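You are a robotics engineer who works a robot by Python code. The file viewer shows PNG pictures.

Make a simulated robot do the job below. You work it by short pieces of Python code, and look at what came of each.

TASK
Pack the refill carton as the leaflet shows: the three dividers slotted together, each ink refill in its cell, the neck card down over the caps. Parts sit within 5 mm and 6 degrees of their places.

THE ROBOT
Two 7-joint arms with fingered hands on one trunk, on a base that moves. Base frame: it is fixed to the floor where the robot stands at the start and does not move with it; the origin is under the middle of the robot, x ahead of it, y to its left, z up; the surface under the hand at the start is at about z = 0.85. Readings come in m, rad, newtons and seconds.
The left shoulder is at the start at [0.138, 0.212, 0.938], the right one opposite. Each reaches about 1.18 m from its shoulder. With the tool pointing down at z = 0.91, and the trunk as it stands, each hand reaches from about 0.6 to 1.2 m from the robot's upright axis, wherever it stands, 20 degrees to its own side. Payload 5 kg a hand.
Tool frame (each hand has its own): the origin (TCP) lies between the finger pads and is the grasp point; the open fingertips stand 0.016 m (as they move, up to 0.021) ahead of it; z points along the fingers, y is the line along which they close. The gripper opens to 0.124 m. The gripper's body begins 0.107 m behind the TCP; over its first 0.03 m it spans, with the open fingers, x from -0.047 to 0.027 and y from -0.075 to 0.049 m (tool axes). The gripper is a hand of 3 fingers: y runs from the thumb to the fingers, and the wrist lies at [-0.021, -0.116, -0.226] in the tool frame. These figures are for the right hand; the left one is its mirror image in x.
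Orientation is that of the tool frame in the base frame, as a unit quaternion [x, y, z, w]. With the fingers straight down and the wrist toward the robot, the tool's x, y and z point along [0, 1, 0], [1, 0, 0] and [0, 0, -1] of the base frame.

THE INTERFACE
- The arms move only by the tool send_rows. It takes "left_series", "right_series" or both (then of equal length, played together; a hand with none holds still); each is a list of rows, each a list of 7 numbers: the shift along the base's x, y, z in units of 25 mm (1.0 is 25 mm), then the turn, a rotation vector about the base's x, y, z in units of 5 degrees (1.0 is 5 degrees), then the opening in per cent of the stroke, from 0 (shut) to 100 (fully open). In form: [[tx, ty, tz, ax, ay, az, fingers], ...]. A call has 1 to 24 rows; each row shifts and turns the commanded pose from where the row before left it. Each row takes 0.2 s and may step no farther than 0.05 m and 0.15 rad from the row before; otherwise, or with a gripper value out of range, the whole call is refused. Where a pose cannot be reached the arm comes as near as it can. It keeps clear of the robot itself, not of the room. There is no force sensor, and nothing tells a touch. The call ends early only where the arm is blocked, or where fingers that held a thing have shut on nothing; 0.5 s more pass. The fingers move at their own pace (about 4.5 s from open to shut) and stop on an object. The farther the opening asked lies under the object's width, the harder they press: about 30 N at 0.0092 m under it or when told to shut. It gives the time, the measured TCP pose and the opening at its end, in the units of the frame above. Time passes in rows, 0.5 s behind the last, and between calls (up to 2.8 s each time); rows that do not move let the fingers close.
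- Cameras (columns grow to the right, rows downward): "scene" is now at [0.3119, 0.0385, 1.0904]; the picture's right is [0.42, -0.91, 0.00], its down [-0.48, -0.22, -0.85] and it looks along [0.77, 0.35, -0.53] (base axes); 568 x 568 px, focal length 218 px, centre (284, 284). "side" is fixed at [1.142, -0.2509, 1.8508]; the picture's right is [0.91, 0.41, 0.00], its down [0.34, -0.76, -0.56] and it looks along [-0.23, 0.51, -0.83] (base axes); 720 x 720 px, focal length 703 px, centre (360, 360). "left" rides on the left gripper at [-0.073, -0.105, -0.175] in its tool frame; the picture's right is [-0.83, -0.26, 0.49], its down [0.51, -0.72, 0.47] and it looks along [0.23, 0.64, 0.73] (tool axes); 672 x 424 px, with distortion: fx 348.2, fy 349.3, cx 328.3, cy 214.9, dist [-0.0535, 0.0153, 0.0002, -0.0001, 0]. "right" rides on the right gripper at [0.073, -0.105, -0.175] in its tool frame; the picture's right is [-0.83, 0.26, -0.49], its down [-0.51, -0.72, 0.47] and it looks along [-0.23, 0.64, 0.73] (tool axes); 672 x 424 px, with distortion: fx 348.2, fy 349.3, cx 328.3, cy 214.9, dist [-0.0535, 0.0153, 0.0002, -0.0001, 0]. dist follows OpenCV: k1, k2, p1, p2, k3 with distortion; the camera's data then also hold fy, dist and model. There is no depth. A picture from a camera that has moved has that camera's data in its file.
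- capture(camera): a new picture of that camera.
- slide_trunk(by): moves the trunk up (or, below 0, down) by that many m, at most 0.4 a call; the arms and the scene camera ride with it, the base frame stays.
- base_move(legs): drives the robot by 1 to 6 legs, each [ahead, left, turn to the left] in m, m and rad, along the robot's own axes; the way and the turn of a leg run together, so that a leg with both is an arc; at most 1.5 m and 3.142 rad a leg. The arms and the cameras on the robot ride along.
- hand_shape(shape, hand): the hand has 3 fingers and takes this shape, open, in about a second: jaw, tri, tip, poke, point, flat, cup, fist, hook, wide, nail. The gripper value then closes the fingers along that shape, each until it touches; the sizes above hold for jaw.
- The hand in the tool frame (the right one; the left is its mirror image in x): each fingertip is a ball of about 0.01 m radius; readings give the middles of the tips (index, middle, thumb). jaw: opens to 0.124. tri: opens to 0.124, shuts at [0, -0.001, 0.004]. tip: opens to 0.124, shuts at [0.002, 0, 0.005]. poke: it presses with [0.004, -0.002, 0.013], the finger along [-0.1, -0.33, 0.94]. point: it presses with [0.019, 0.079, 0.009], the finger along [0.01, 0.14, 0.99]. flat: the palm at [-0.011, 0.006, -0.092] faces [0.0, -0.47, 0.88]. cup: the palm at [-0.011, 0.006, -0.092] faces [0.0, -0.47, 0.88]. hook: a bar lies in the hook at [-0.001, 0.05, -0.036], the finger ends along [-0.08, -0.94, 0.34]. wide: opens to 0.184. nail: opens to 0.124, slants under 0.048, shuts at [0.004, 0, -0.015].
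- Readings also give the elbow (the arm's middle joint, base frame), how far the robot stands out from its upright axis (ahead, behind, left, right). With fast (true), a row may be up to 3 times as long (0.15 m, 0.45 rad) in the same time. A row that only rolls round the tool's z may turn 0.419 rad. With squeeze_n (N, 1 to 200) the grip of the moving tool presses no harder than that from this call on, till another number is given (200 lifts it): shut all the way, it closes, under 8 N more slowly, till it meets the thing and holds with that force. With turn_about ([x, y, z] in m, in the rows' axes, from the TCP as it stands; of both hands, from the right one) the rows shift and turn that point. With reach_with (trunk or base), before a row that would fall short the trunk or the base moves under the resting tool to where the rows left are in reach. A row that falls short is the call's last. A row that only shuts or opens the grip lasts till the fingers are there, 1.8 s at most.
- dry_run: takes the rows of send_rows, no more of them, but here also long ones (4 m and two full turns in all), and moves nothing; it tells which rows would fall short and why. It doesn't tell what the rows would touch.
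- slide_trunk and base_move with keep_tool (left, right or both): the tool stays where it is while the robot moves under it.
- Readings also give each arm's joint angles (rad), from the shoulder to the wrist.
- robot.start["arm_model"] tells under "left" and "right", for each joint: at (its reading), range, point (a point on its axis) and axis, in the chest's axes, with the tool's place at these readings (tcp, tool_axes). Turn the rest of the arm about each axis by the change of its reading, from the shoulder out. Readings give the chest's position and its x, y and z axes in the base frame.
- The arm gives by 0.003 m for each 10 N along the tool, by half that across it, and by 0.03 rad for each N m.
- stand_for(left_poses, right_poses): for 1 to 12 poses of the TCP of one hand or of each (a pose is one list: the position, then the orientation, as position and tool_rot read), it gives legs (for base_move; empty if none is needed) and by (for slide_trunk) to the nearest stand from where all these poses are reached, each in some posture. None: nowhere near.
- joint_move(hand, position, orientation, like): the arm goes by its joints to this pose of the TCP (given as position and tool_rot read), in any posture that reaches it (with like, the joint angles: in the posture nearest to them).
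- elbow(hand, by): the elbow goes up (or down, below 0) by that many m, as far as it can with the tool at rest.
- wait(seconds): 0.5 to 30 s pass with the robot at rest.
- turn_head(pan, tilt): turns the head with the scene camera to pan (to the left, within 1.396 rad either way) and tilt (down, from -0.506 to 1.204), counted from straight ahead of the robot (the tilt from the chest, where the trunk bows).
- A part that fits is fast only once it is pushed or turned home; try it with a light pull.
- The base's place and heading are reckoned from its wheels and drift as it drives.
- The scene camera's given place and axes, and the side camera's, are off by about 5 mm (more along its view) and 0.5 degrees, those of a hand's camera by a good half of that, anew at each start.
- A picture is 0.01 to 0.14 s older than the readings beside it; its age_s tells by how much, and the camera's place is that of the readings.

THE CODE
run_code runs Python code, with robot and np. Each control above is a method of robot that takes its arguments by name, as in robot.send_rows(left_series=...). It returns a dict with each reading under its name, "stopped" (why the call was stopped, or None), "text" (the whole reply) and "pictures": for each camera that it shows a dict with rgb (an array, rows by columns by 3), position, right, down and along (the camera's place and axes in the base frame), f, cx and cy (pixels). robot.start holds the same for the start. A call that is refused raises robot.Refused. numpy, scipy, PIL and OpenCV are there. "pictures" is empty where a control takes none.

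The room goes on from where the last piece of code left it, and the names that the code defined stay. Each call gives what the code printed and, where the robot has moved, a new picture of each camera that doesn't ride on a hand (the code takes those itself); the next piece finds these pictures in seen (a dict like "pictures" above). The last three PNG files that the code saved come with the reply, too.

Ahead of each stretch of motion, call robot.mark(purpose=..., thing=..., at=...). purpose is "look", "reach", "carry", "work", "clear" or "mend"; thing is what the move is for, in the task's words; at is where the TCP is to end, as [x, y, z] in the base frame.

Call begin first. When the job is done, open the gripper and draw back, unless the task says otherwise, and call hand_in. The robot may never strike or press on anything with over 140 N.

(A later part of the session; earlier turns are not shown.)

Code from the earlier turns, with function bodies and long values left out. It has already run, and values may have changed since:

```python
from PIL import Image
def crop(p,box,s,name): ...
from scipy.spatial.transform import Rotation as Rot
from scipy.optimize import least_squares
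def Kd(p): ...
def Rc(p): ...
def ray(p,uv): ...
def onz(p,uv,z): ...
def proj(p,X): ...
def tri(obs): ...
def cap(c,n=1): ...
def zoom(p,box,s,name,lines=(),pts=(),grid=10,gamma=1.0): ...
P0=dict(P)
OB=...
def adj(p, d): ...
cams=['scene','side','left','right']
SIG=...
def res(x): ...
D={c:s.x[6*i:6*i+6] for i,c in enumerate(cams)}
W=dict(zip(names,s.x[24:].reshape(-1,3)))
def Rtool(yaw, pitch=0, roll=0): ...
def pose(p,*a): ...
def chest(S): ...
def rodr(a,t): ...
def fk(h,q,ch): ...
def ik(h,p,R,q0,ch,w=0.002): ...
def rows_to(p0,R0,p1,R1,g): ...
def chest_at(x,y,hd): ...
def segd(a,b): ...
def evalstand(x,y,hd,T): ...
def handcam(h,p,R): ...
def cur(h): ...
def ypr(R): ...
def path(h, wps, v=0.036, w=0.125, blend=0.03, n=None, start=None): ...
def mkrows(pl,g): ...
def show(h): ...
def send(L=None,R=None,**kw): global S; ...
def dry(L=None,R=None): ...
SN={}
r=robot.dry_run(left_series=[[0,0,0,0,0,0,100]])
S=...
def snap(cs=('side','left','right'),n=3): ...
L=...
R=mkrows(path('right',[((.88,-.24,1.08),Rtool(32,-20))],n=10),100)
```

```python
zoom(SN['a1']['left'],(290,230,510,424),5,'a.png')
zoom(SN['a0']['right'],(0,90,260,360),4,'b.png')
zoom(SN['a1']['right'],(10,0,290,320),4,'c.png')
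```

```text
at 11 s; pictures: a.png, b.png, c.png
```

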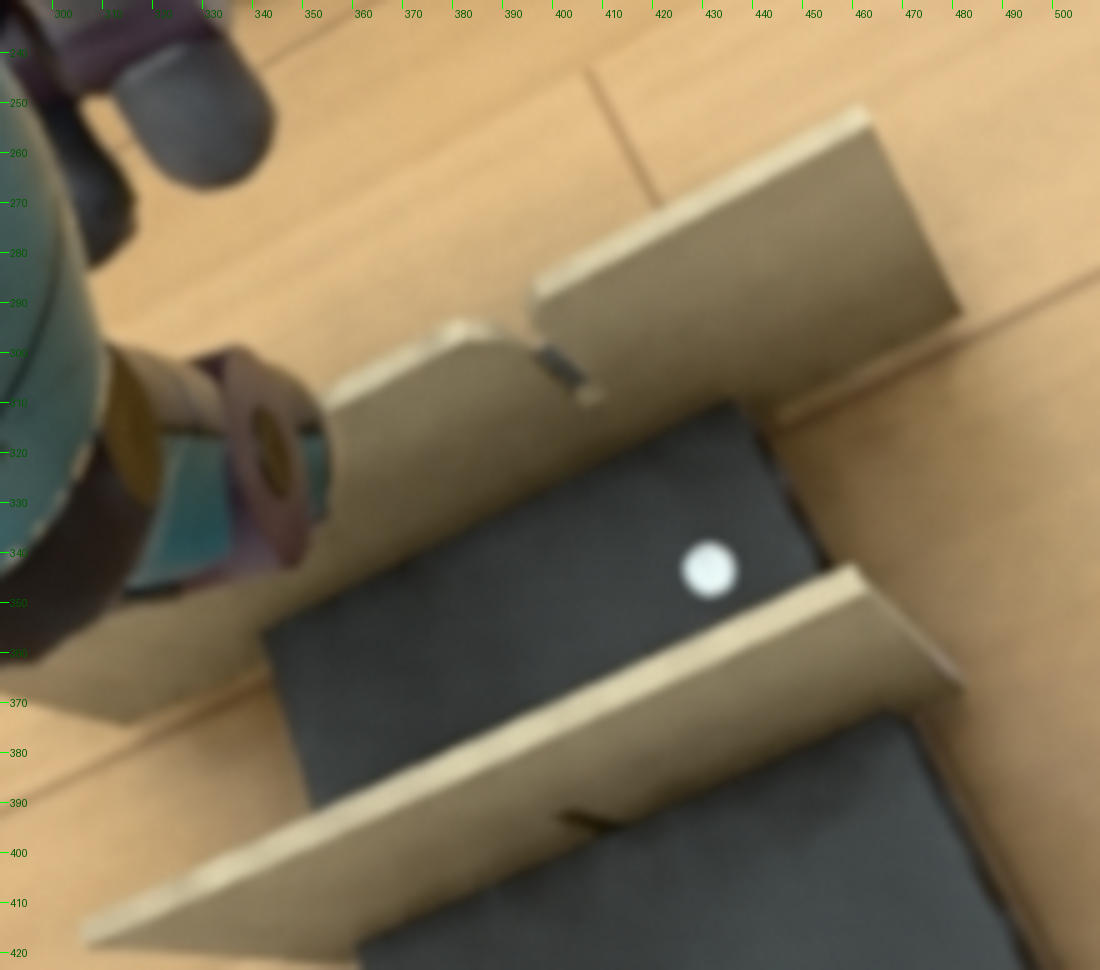

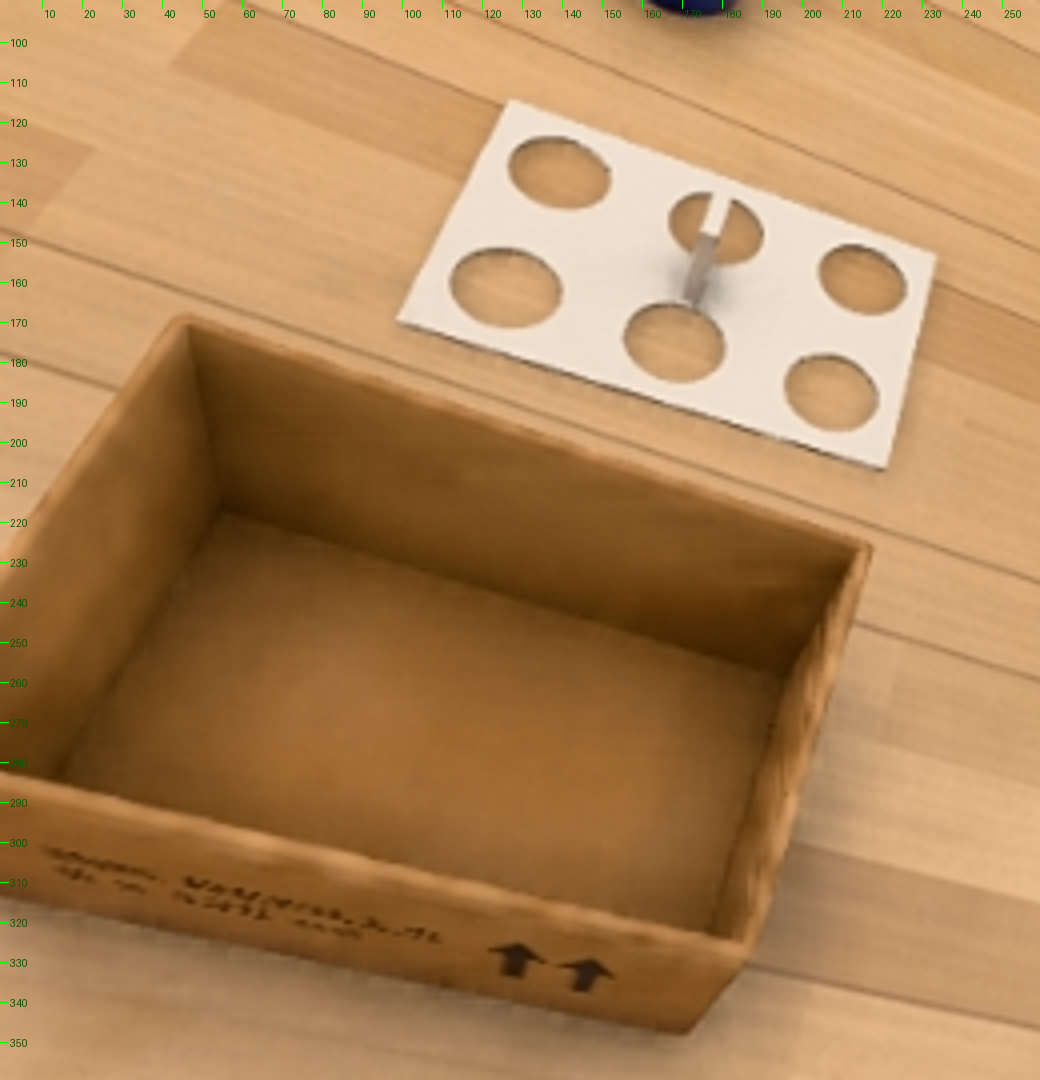

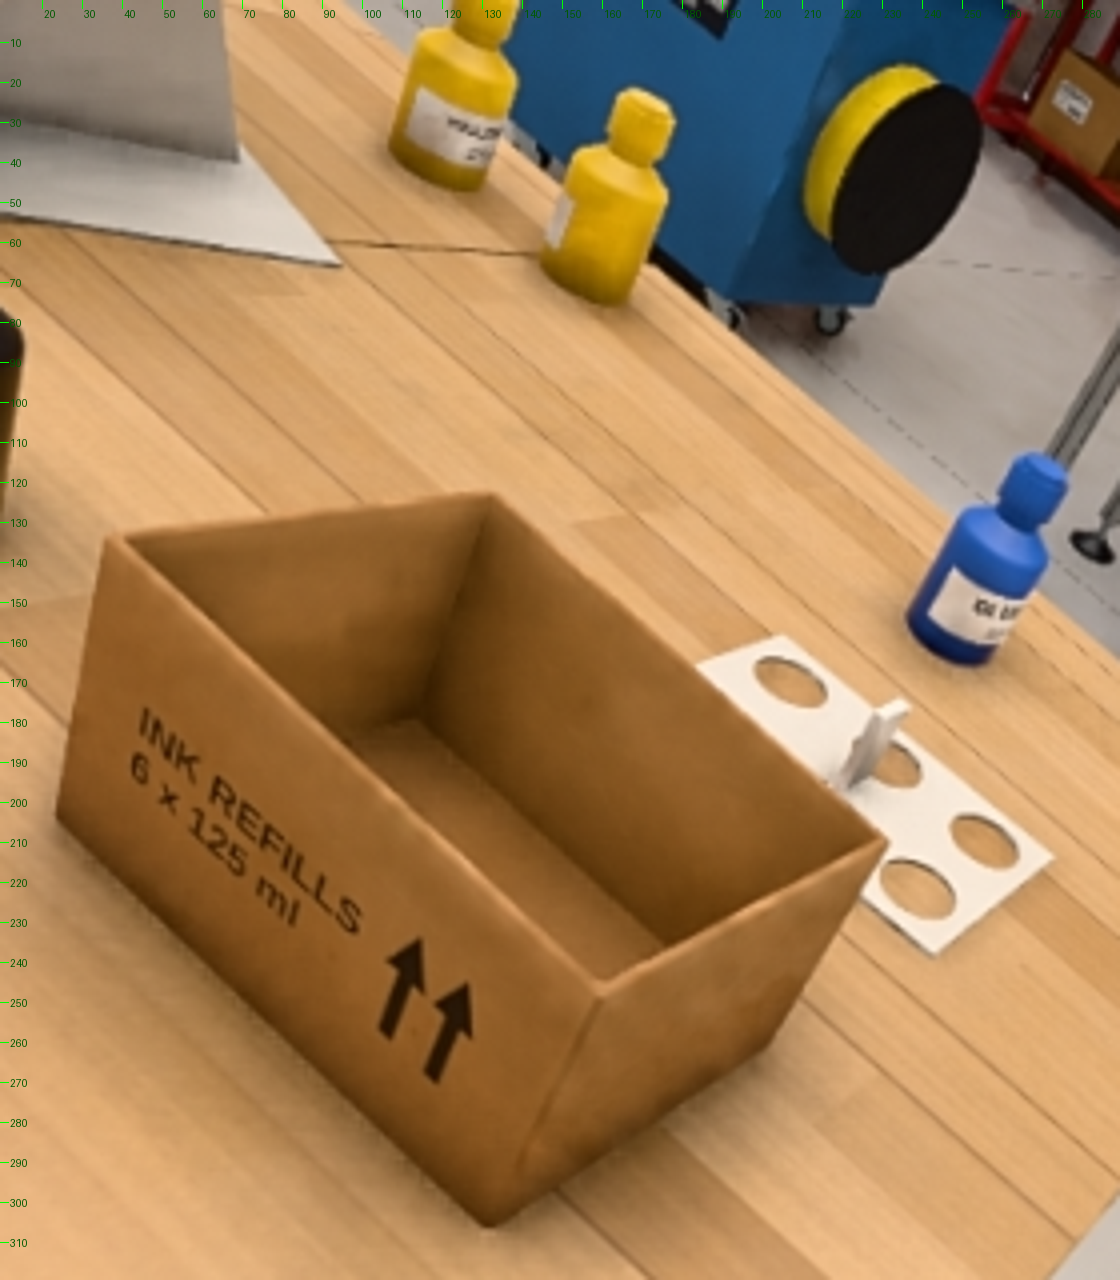

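```python
def tips(h,S_=None):
    S_=S_ or S;return np.array(S_[h+'_position'])+Rot.from_quat(S_[h+'_tool_rot']).apply(S_[h+'_fingertips'])
zoom(adj(SN['a1']['side'],D['side']),(295,135,420,260),8,'a.png',pts=list(tips('left')))
zoom(SN['a0']['left'],(420,0,672,310),4,'b.png')
```

```text
at 11 s; pictures: a.png, b.png
```

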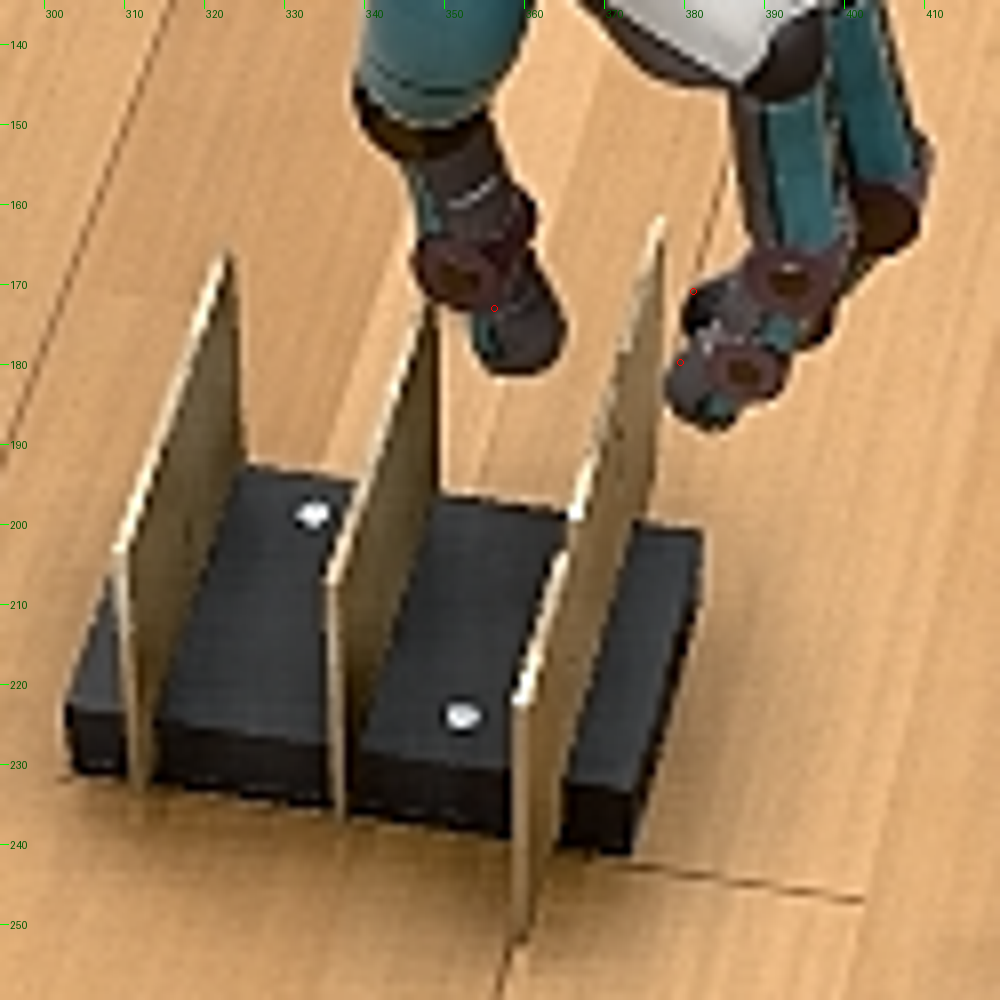

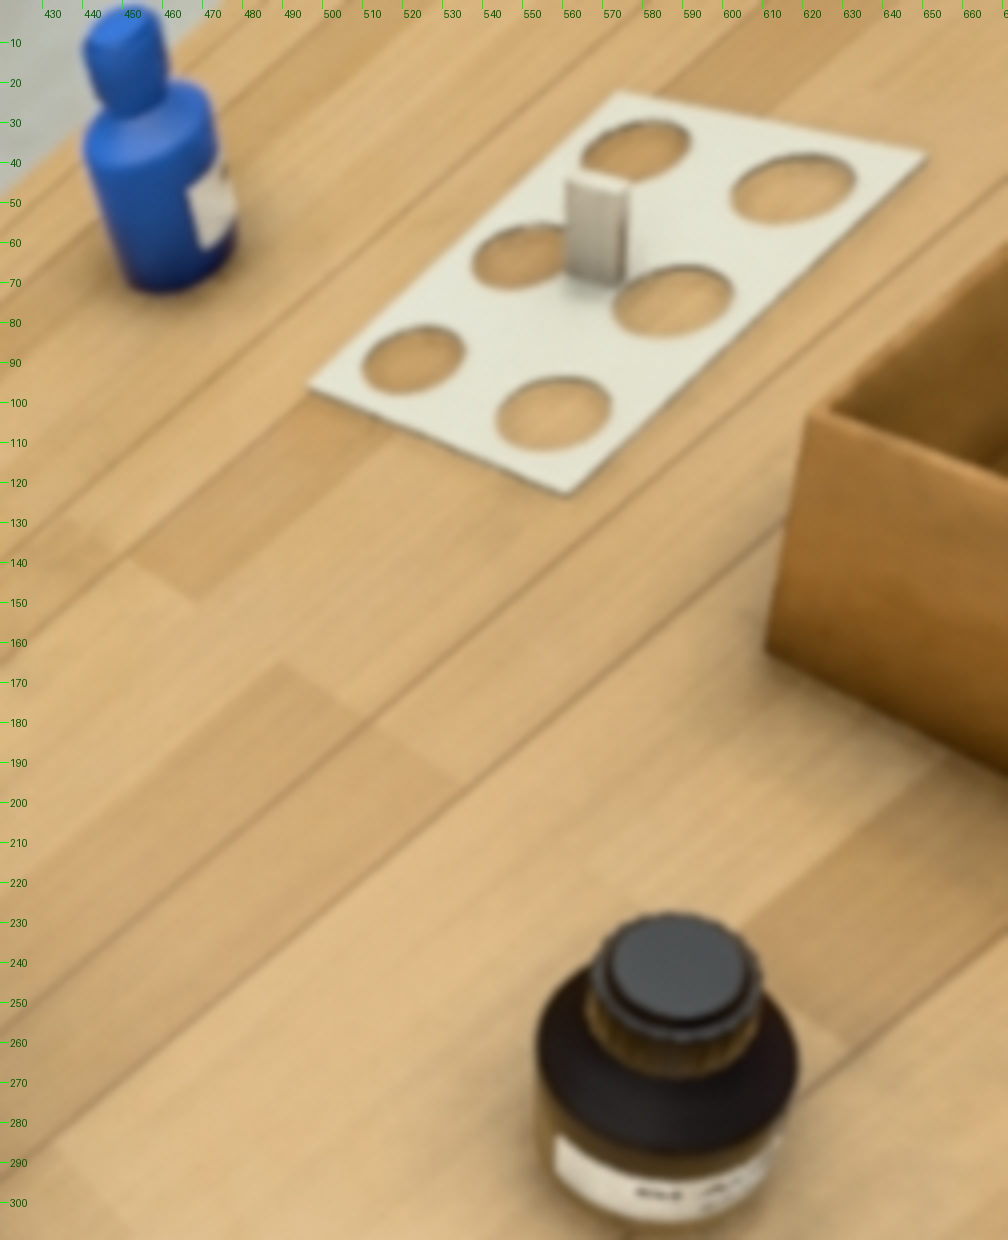

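```python
SN['s']=dict(P0)
OBS=[(('s',c),k,uv) for k,o in OB.items() for c,uv in o.items()]
def add(key,**kw):
    for k,uv in kw.items(): OBS.append((key,k,uv))
add(('s','side'),cFRb=(324.25,634),kNR=(387.5,653.25),mark=(402.4,247.0),NtR=(309.6,203.3),NbR=(311.7,233.0),yelF=(592.25,302.75))
add(('s','scene'),NtR=(149.4,226.9),NbR=(158.9,256.5))
add(('s','left'),cFLb=(521.3,91.9))
add(('a1','left'),LtR=(462.7,252.1),LbRn=(481.9,291.9),LbLn=(314.5,374.9),screwR=(431.3,343.3),MtR=(461.1,345.1),MtL=(306.1,416.3),MbR=(482.1,366.3),mark=(406.5,242.3))
add(('a0','right'),kFL=(126.75,114.25),kFR=(233.75,153.5),kNR=(220.75,206.25),kNL=(98.75,169.25),cFLt=(44.25,167.25),cFRt=(218.75,224.75),cNRt=(187.5,328.25),cNRb=(171,348.25))
add(('a1','right'),cNLt=(35.75,133.25),cFLt=(132.25,122),cFRt=(232.25,210),cNRt=(159.75,249.5),cNLb=(23.25,204.25),cNRb=(131.75,307),cFRb=(201.75,261.25),kFL=(204.75,158),kFR=(273,213.75),kNR=(243.5,238),yelN=(171.25,25.25),blueF=(270,116.5))
add(('a0','left'),kFL=(496,95.75),kNL=(561.25,122.75),kNR=(651.5,38),kFR=(574.25,22.25),cFLt=(621.25,102.25),cFLb=(610.5,162.25),blackB=(589,241.25),blueF=(448.5,5.75))
FIX=dict(zip(['t0','t1','t2'],tips('left',SN['a1']['S'])))
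add(('s','side'),t0=(382.9,183.6),t1=(384.75,173.6),t2=(359.4,175.75))
print(SN['a1']['side']['position'],SN['a1']['side']['right'])
def Rz(a): return np.array([[np.cos(a),-np.sin(a),0],[np.sin(a),np.cos(a),0],[0,0,1]])
BOT=['blueN','blackA','blackB','yelN','yelF','blueF']
par={'zt':[.845],'cart':[.935,-.003,.226,.118,.1755,.1],'card':[1.13,.032,.277,.108,.167],'div':[.7033,.642,.222,.05,.1655,.109,.079,.006,0,0,0],'tilt':[0,0,0],'hb':[.112],'screwR':W['screwR'],'mark':[.84,.61],'odo':[0,0,0]}
for b in BOT: par[b]=W[b][:2]
for c in cams: par['D'+c]=D[c]
def model(p):
    X=dict(FIX);zt=p['zt'][0];c=p['cart']
    for a,su in (('N',-1),('F',1)):
        for b,sv in (('L',1),('R',-1)):
            for t,z in (('t',1),('b',0)): X['c'+a+b+t]=np.array([c[0],c[1],zt])+Rz(c[2])@[su*c[3]/2,sv*c[4]/2,z*c[5]]
            k=p['card'];X['k'+a+b]=np.array([k[0],k[1],zt+.002])+Rz(k[2])@[su*k[3]/2,sv*k[4]/2,0]
    d=p['div']
    for i,(n,u,l) in enumerate((('L',1,d[4]),('M',0,d[5]),('N',-1,d[5]))):
        for b,sv in (('L',1),('R',-1)):
            for t,z in (('t',1),('b',0)):
                for sfx,du in (('',0),('n',-.0015)): X[n+t+b+sfx]=np.array([d[0],d[1],zt+d[7]])+Rz(d[2])@[u*d[3]+du+z*p['tilt'][i],sv*l/2+d[8+i],z*d[6]]
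    for b in BOT: X[b]=np.r_[p[b],zt+p['hb'][0]]
    X['screwR']=p['screwR'];X['mark']=np.r_[p['mark'],zt]
    return X
def moved(q,o):
    q=dict(q);R=Rz(o[2]);q['position']=R@q['position']+[o[0],o[1],0]
    for k in ['right','down','along']:q[k]=R@q[k]
    return q
def camof(p,key):
    q=SN[key[0]][key[1]]
    if key[0]=='s' and key[1]!='side': q=moved(q,p['odo'])
    return adj(q,p['D'+key[1]]+p.get(key,np.zeros(6)))
def solve(par,resf,free=None,**kw):
    ks=free or list(par);sz=[len(par[k]) for k in ks];ix=np.r_[0,np.cumsum(sz)]
    def un(x):
        p={k:np.array(v,float) for k,v in par.items()};p.update({k:x[ix[i]:ix[i+1]] for i,k in enumerate(ks)});return p
    s=least_squares(lambda x:resf(un(x)),np.concatenate([par[k] for k in ks]),x_scale=.003,**kw)
    sd=np.sqrt(np.diag(np.linalg.pinv(s.jac.T@s.jac)))
    return un(s.x),{k:sd[ix[i]:ix[i+1]] for i,k in enumerate(ks)},s
def BAres(p):
    X=model(p);r=[]
    for key in sorted({o[0] for o in OBS}):
        oo=[o for o in OBS if o[0]==key]
        r+=list(((proj(camof(p,key),[X[o[1]] for o in oo])-[o[2] for o in oo])/np.array([[1. if o[1] in FIX else .5] for o in oo])).ravel())
        if key in p: r+=list(p[key]/[.0008,.0008,.0008,.002,.002,.002])
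    for c in cams: r+=list(p['D'+c]/SIG[c])
    r+=list(p['odo']/[.004,.004,.004])+list(p['tilt']/.001)+list(p['div'][8:]/.0005)
    return np.array(r)
for key in {o[0] for o in OBS}:
    if key[1]!='side': par[key]=np.zeros(6)
par,sd,s=solve(par,BAres);print(s.cost,len(s.fun),len(s.x))
for k in par: print(k,par[k],'+-',sd[k])
X=model(par);print((X['LtL']+X['LtR'])/2)
print(proj(camof(par,('s','side')),list(FIX.values())))
```

```text
[ 1.142  -0.2509  1.8508] [0.9111 0.4121 0.    ]
49.57175969498561 287 113
zt [0.8497] +- [0.0017]
cart [0.9319 0.0001 0.2287 0.1172 0.1745 0.0989] +- [0.0011 0.0013 0.0021 0.0004 0.0006 0.0004]
card [1.1264 0.0362 0.2825 0.1082 0.166 ] +- [0.0014 0.0014 0.0026 0.0005 0.0006]
div [ 0.6977  0.6409  0.2287  0.0502  0.1641  0.1074  0.0785  0.0074 -0.      0.      0.    ] +- [0.0011 0.0017 0.0031 0.0004 0.0009 0.0007 0.0006 0.001  0.0004 0.0004 0.0004]
tilt [-0.0001  0.0003  0.0005] +- [0.0004 0.0003 0.0006]
hb [0.1109] +- [0.0006]
screwR [0.729  0.6179 0.8742] +- [0.0011 0.0017 0.002 ]
mark [0.8322 0.6246] +- [0.0012 0.0017]
odo [-0.0029 -0.0002  0.0022] +- [0.001  0.0015 0.0017]
blueN [0.8189 0.4261] +- [0.0011 0.0015]
blackA [0.6985 0.2479] +- [0.0011 0.0013]
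blackB [0.8603 0.2131] +- [0.001  0.0013]
yelN [1.227 0.442] +- [0.0015 0.002 ]
yelF [1.1899 0.5445] +- [0.0014 0.0023]
blueF [1.2624 0.1255] +- [0.0016 0.0016]
Dscene [ 0.0002 -0.0047 -0.0009  0.01   -0.0074  0.0058] +- [0.0021 0.002  0.0018 0.0029 0.003  0.0025]
Dside [-0.0007  0.0028  0.0004 -0.001  -0.0008 -0.0073] +- [0.0026 0.0022 0.0026 0.0017 0.0022 0.0019]
Dleft [-0.0006 -0.0002 -0.0022  0.0001  0.0036 -0.0027] +- [0.0011 0.0015 0.0014 0.0019 0.002  0.0019]
Dright [-0.0011 -0.0007 -0.0018  0.0041  0.0015  0.0009] +- [0.0015 0.0012 0.0015 0.0019 0.0019 0.0018]
('a1', 'left') [ 0.      0.0004  0.0005 -0.0005  0.0004  0.    ] +- [0.0007 0.0007 0.0007 0.0018 0.0018 0.0018]
('a1', 'right') [ 0.0003 -0.0006 -0.0004  0.0011  0.0004  0.0022] +- [0.0007 0.0007 0.0007 0.0014 0.0015 0.0015]
('a0', 'left') [ 0.0002  0.0001 -0.     -0.0002  0.0002 -0.0005] +- [0.0007 0.0007 0.0007 0.0015 0.0016 0.0016]
('s', 'left') [-0.0003 -0.0005 -0.0006  0.0008  0.0006 -0.0005] +- [0.0007 0.0007 0.0007 0.0016 0.0016 0.0016]
('a0', 'right') [-0.0003  0.0004  0.0006 -0.0005  0.0001 -0.0011] +- [0.0007 0.0007 0.0007 0.0016 0.0016 0.0016]
('s', 'scene') [ 0.     -0.0002 -0.      0.0011 -0.0008  0.0006] +- [0.0008 0.0008 0.0008 0.0019 0.0019 0.0019]
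('s', 'right') [-0.0001  0.0001 -0.0003  0.0008 -0.0001 -0.0007] +- [0.0007 0.0007 0.0007 0.0016 0.0016 0.0017]
[0.7465 0.6522 0.9355]
[[382.6745 182.5402]
 [384.3347 173.6877]
 [359.3535 175.6233]]
at 11 s; pictures: none, as the robot has not moved
```

```python
yaw=13.1;U=np.array([np.cos(np.radians(yaw)),np.sin(np.radians(yaw)),0]);V=np.array([-U[1],U[0],0]);Z=np.array([0,0,1.])
gL=np.array([.7465,.6522,.926])+.0007*U
robot.mark(purpose='reach',thing='long divider',at=gL.tolist())
L=mkrows(path('left',[(gL+.03*Z,Rtool(yaw)),(gL,None)],v=.012,blend=.01),11)
send(L)
SN['a2']=snap(('side','left'))
def cam(k,c): return camof(par,(k,c))
def plate(c,R,l,h=.0785,t=0):
    return [c+R@[t,a*l/2,b*h] for a,b in ((-1,0),(1,0),(1,-1),(-1,-1),(-1,0))]
zoom(cam('a2','left'),(250,170,560,424),3,'a.png',lines=[plate(np.array([.7465,.6522,.9355]),Rz(.2287),.1641)],pts=list(tips('left')))
zoom(cam('a2','side'),(295,135,420,260),6,'b.png',pts=list(tips('left')))
```

```text
left p [0.7486 0.6535 0.9283] ypr [13.24  0.03  0.41] open 0.0153 tips [[-0.0083, 0.016, 0.0059], [0.016, 0.0176, 0.0046], [-0.0001, -0.0189, 0.0028]] elbow [0.2159, 0.6892, 1.3032] q [1.216, 1.717, -1.103, 1.887, 1.161, -0.674, 0.672] t 12.9 stopped None
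at 13 s; pictures: scene, side, a.png, b.png
```

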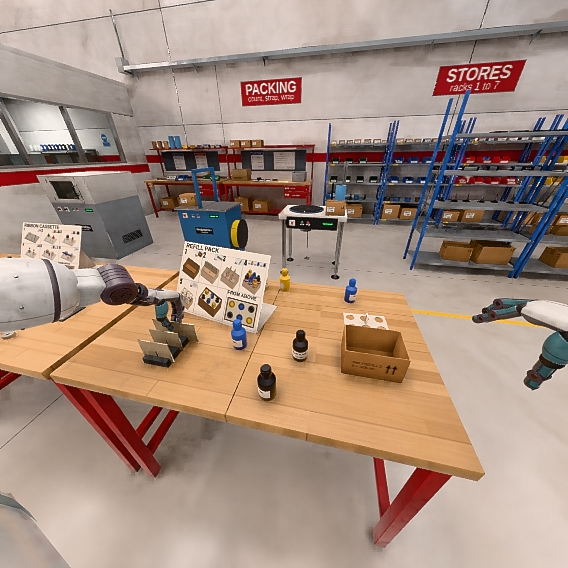

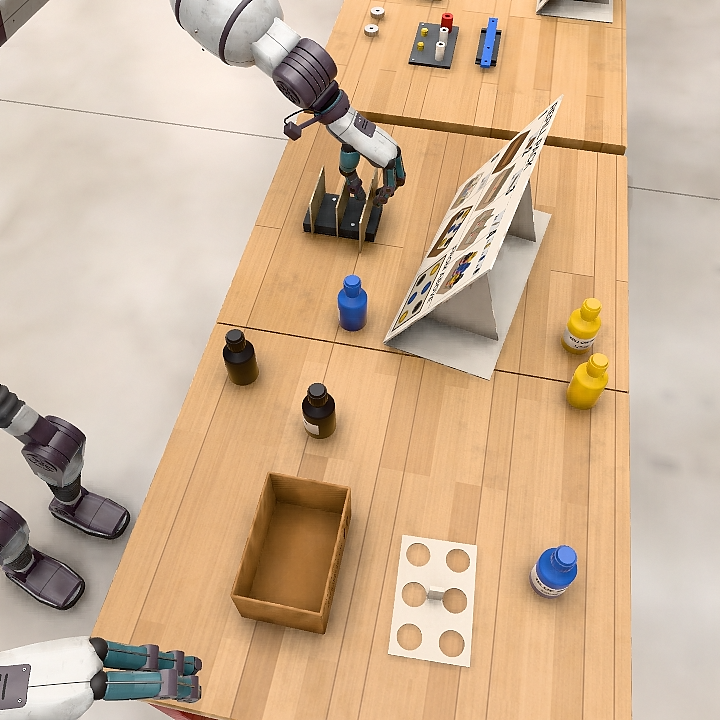

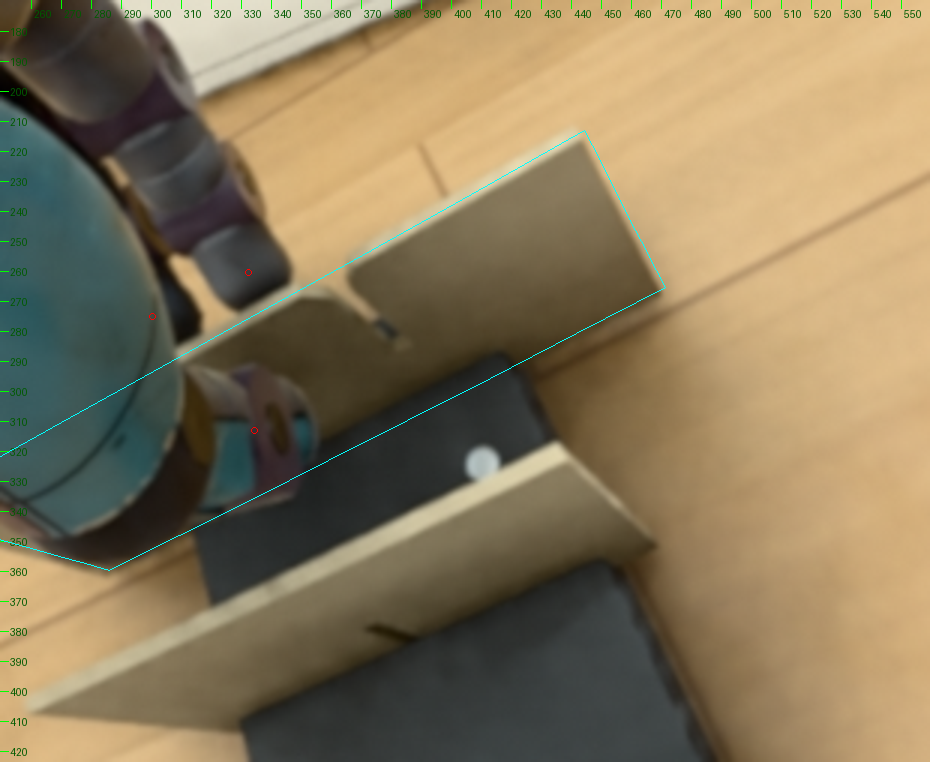

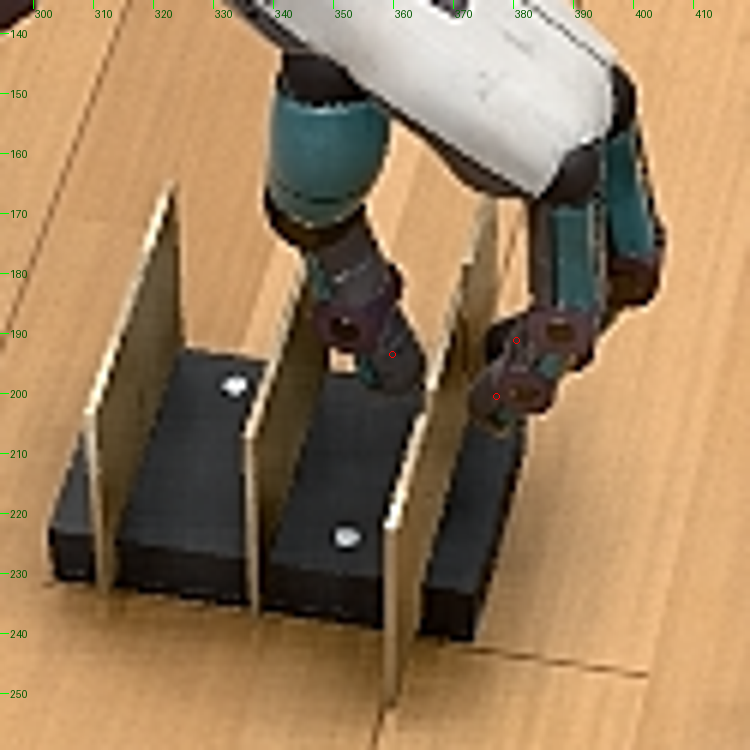

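```python
p,R=cur('left')
L=[rows_to(p,R,gL-.0005*Z,Rtool(yaw,0,-.1),11),[0]*6+[0],[0]*6+[0]]
send(L,squeeze_n=15)
SN['a3']=snap(('side','left'))
zoom(cam('a3','left'),(250,170,560,424),3,'a.png',lines=[plate(np.array([.7465,.6522,.9355]),Rz(.2287),.1641)],pts=list(tips('left')))
zoom(cam('a3','side'),(295,135,420,260),6,'b.png',pts=list(tips('left')))
```

```text
left p [0.7461 0.6521 0.9245] ypr [13.07 -0.14 -0.18] open 0.0009 tips [[-0.0085, 0.0085, 0.0037], [0.017, 0.0069, 0.004], [0.0001, -0.0101, 0.0029]] elbow [0.218, 0.6914, 1.3024] q [1.213, 1.723, -1.11, 1.888, 1.164, -0.658, 0.674] t 14.5 stopped None
at 15 s; pictures: scene, side, a.png, b.png
```

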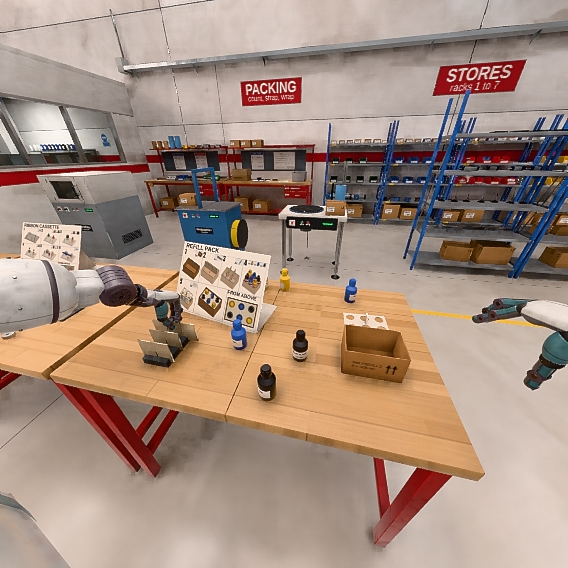

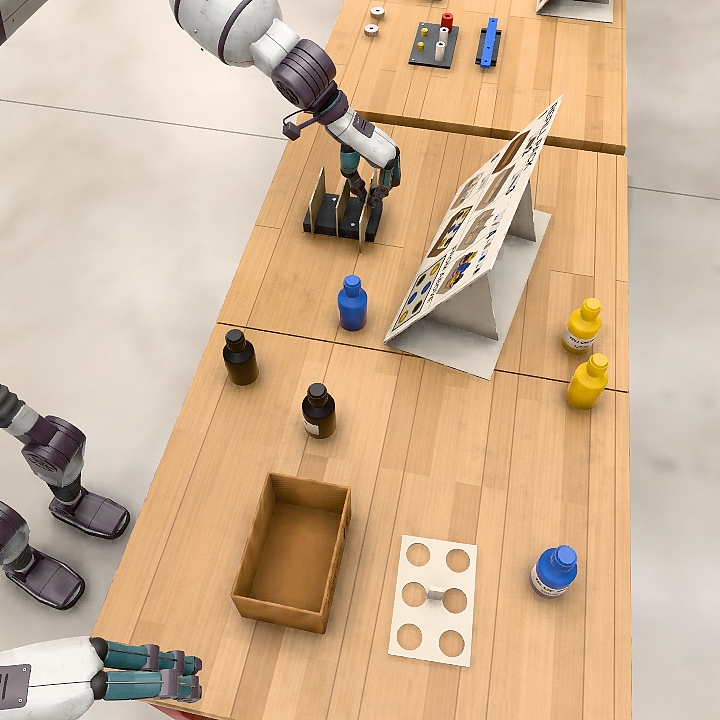

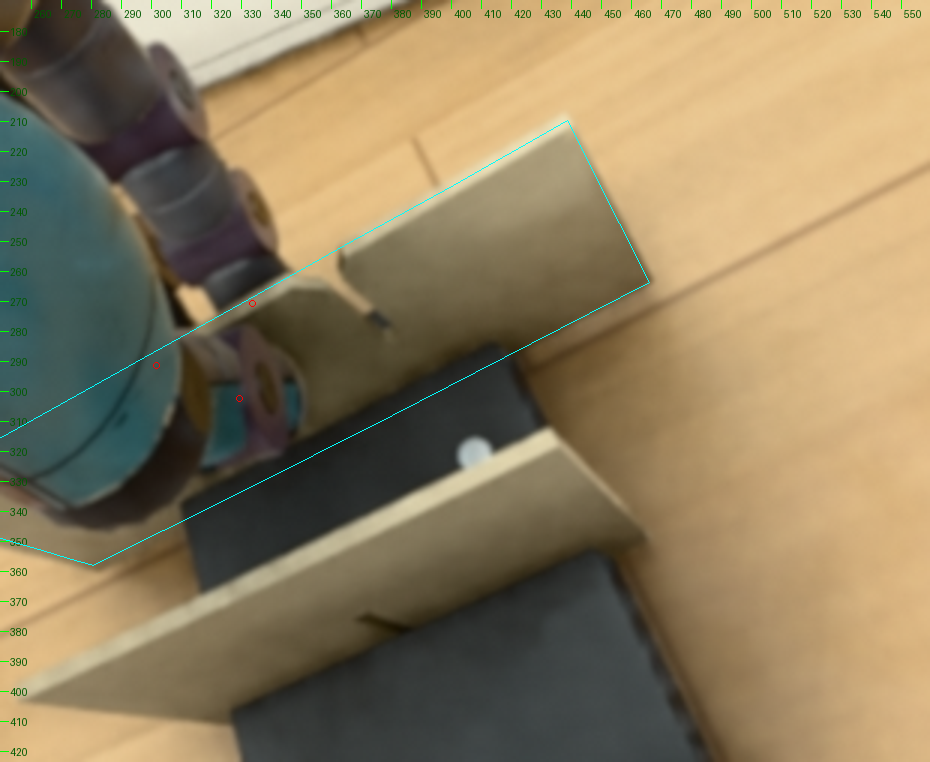

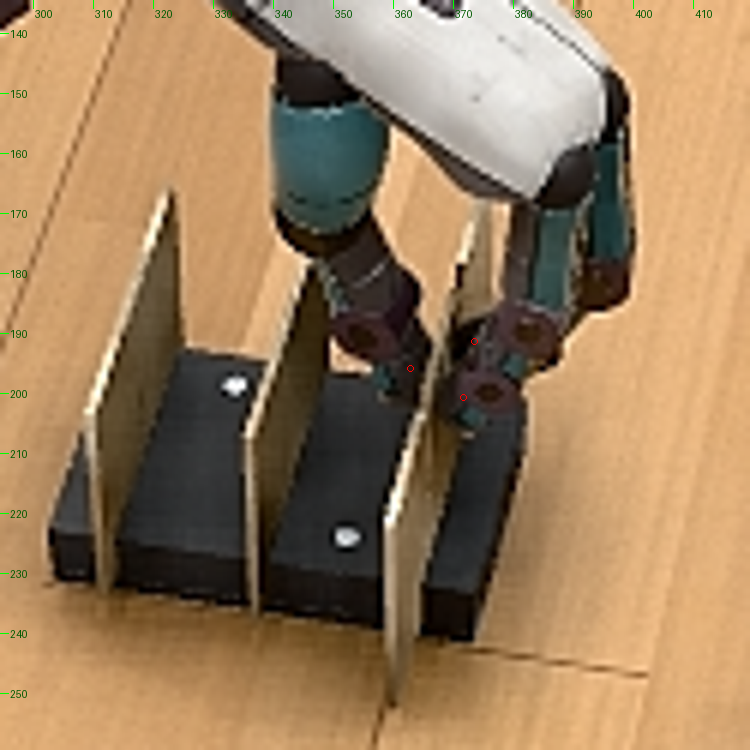

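```python
robot.mark(purpose='carry',thing='long divider',at=[0.932,0.0,0.92])
p,R=cur('left')
L=[[0,0,z/.025,0,0,0,0] for z in (.004,.008,.012,.018,.026,.026,.018,.008)]
send(L)
SN['a4']=snap(('side','left'))
def carried(X,k0,h='left',k1=None):
    S0=SN[k0]['S'];S1=SN[k1]['S'] if k1 else S
    return np.array(S1[h+'_position'])+(Rot.from_quat(S1[h+'_tool_rot'])*Rot.from_quat(S0[h+'_tool_rot']).inv()).apply(np.array(X)-S0[h+'_position'])
PL=plate(np.array([.7465,.6522,.9355]),Rz(.2287),.1641)
zoom(cam('a4','left'),(210,170,520,424),3,'a.png',lines=[carried(PL,'a3')],pts=list(tips('left')))
zoom(cam('a4','side'),(295,95,420,220),6,'b.png',lines=[carried(PL,'a3')],pts=list(tips('left')))
```

```text
left p [0.7459 0.6505 1.0456] ypr [13.33 -0.23 -0.11] open 0.0014 tips [[-0.0085, 0.0085, 0.0037], [0.0145, 0.0077, 0.0032], [0.0001, -0.0101, 0.0029]] elbow [0.1914, 0.6846, 1.3209] q [1.319, 1.78, -0.97, 1.922, 1.356, -0.864, 0.538] t 16.5 stopped None
at 17 s; pictures: scene, side, a.png, b.png
```

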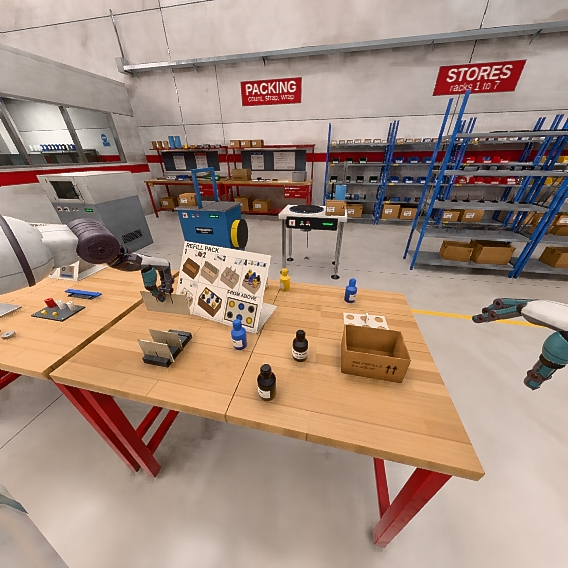

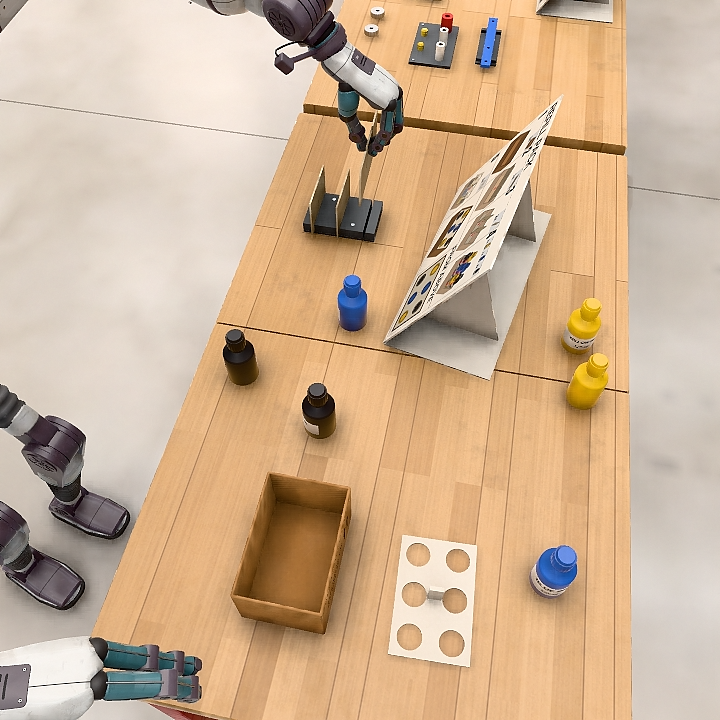

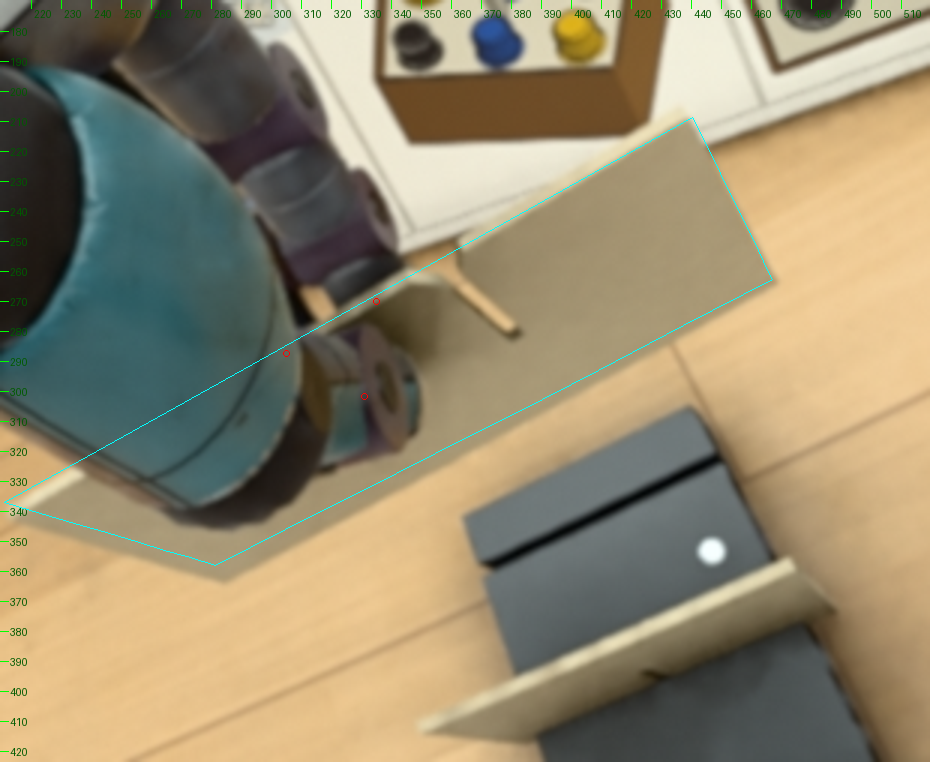

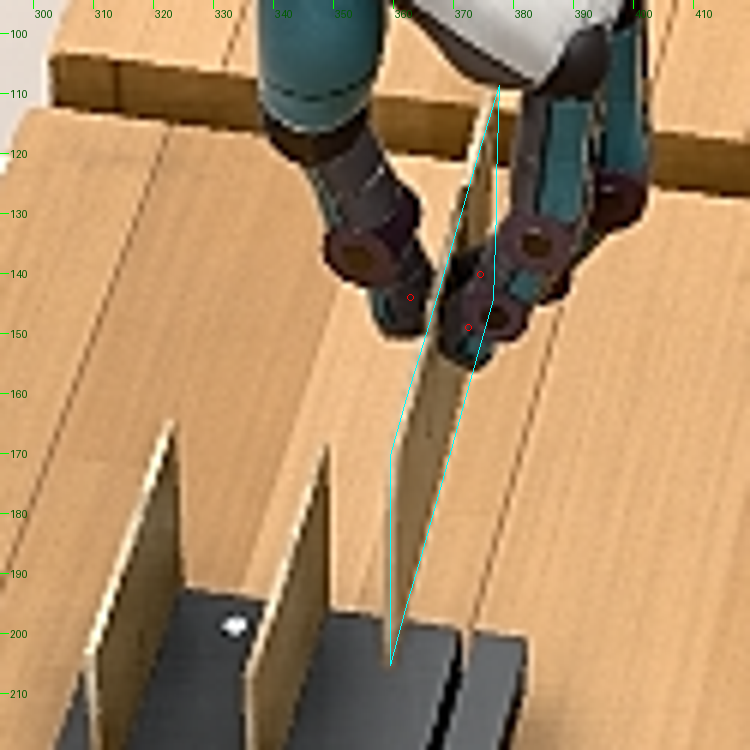

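```python
CC=np.array([.9319,.0001,0])
L=mkrows(path('left',[((.79,.5,1.07),None),(CC+[-.008,.03,1.06],Rtool(11.6,-1)),(CC+[.0005,0,1.03],None)],v=.04),0)
if dry(L):
    send(L);SN['a5']=snap()
    PLc=carried(PL,'a3')
    zoom(cam('a5','left'),(190,170,500,424),3,'a.png',lines=[PLc])
    zoom(cam('a5','side'),(210,410,380,650),4,'b.png',lines=[PLc])
    zoom(cam('a5','right'),(10,0,290,320),3,'c.png',lines=[PLc])
```

```text
20 rows: every row is in reach
left p [0.9335 0.0028 1.031 ] ypr [11.28 -0.65 -0.06] open 0.001 tips [[-0.0076, 0.0084, 0.004], [0.0158, 0.0076, 0.0043], [0.0001, -0.0101, 0.0029]] elbow [0.6533, 0.3893, 1.1152] q [1.642, 0.442, -1.129, 1.833, 0.635, -1.775, 1.272] t 21.0 stopped None
at 21 s; pictures: scene, side, a.png, b.png, c.png
```

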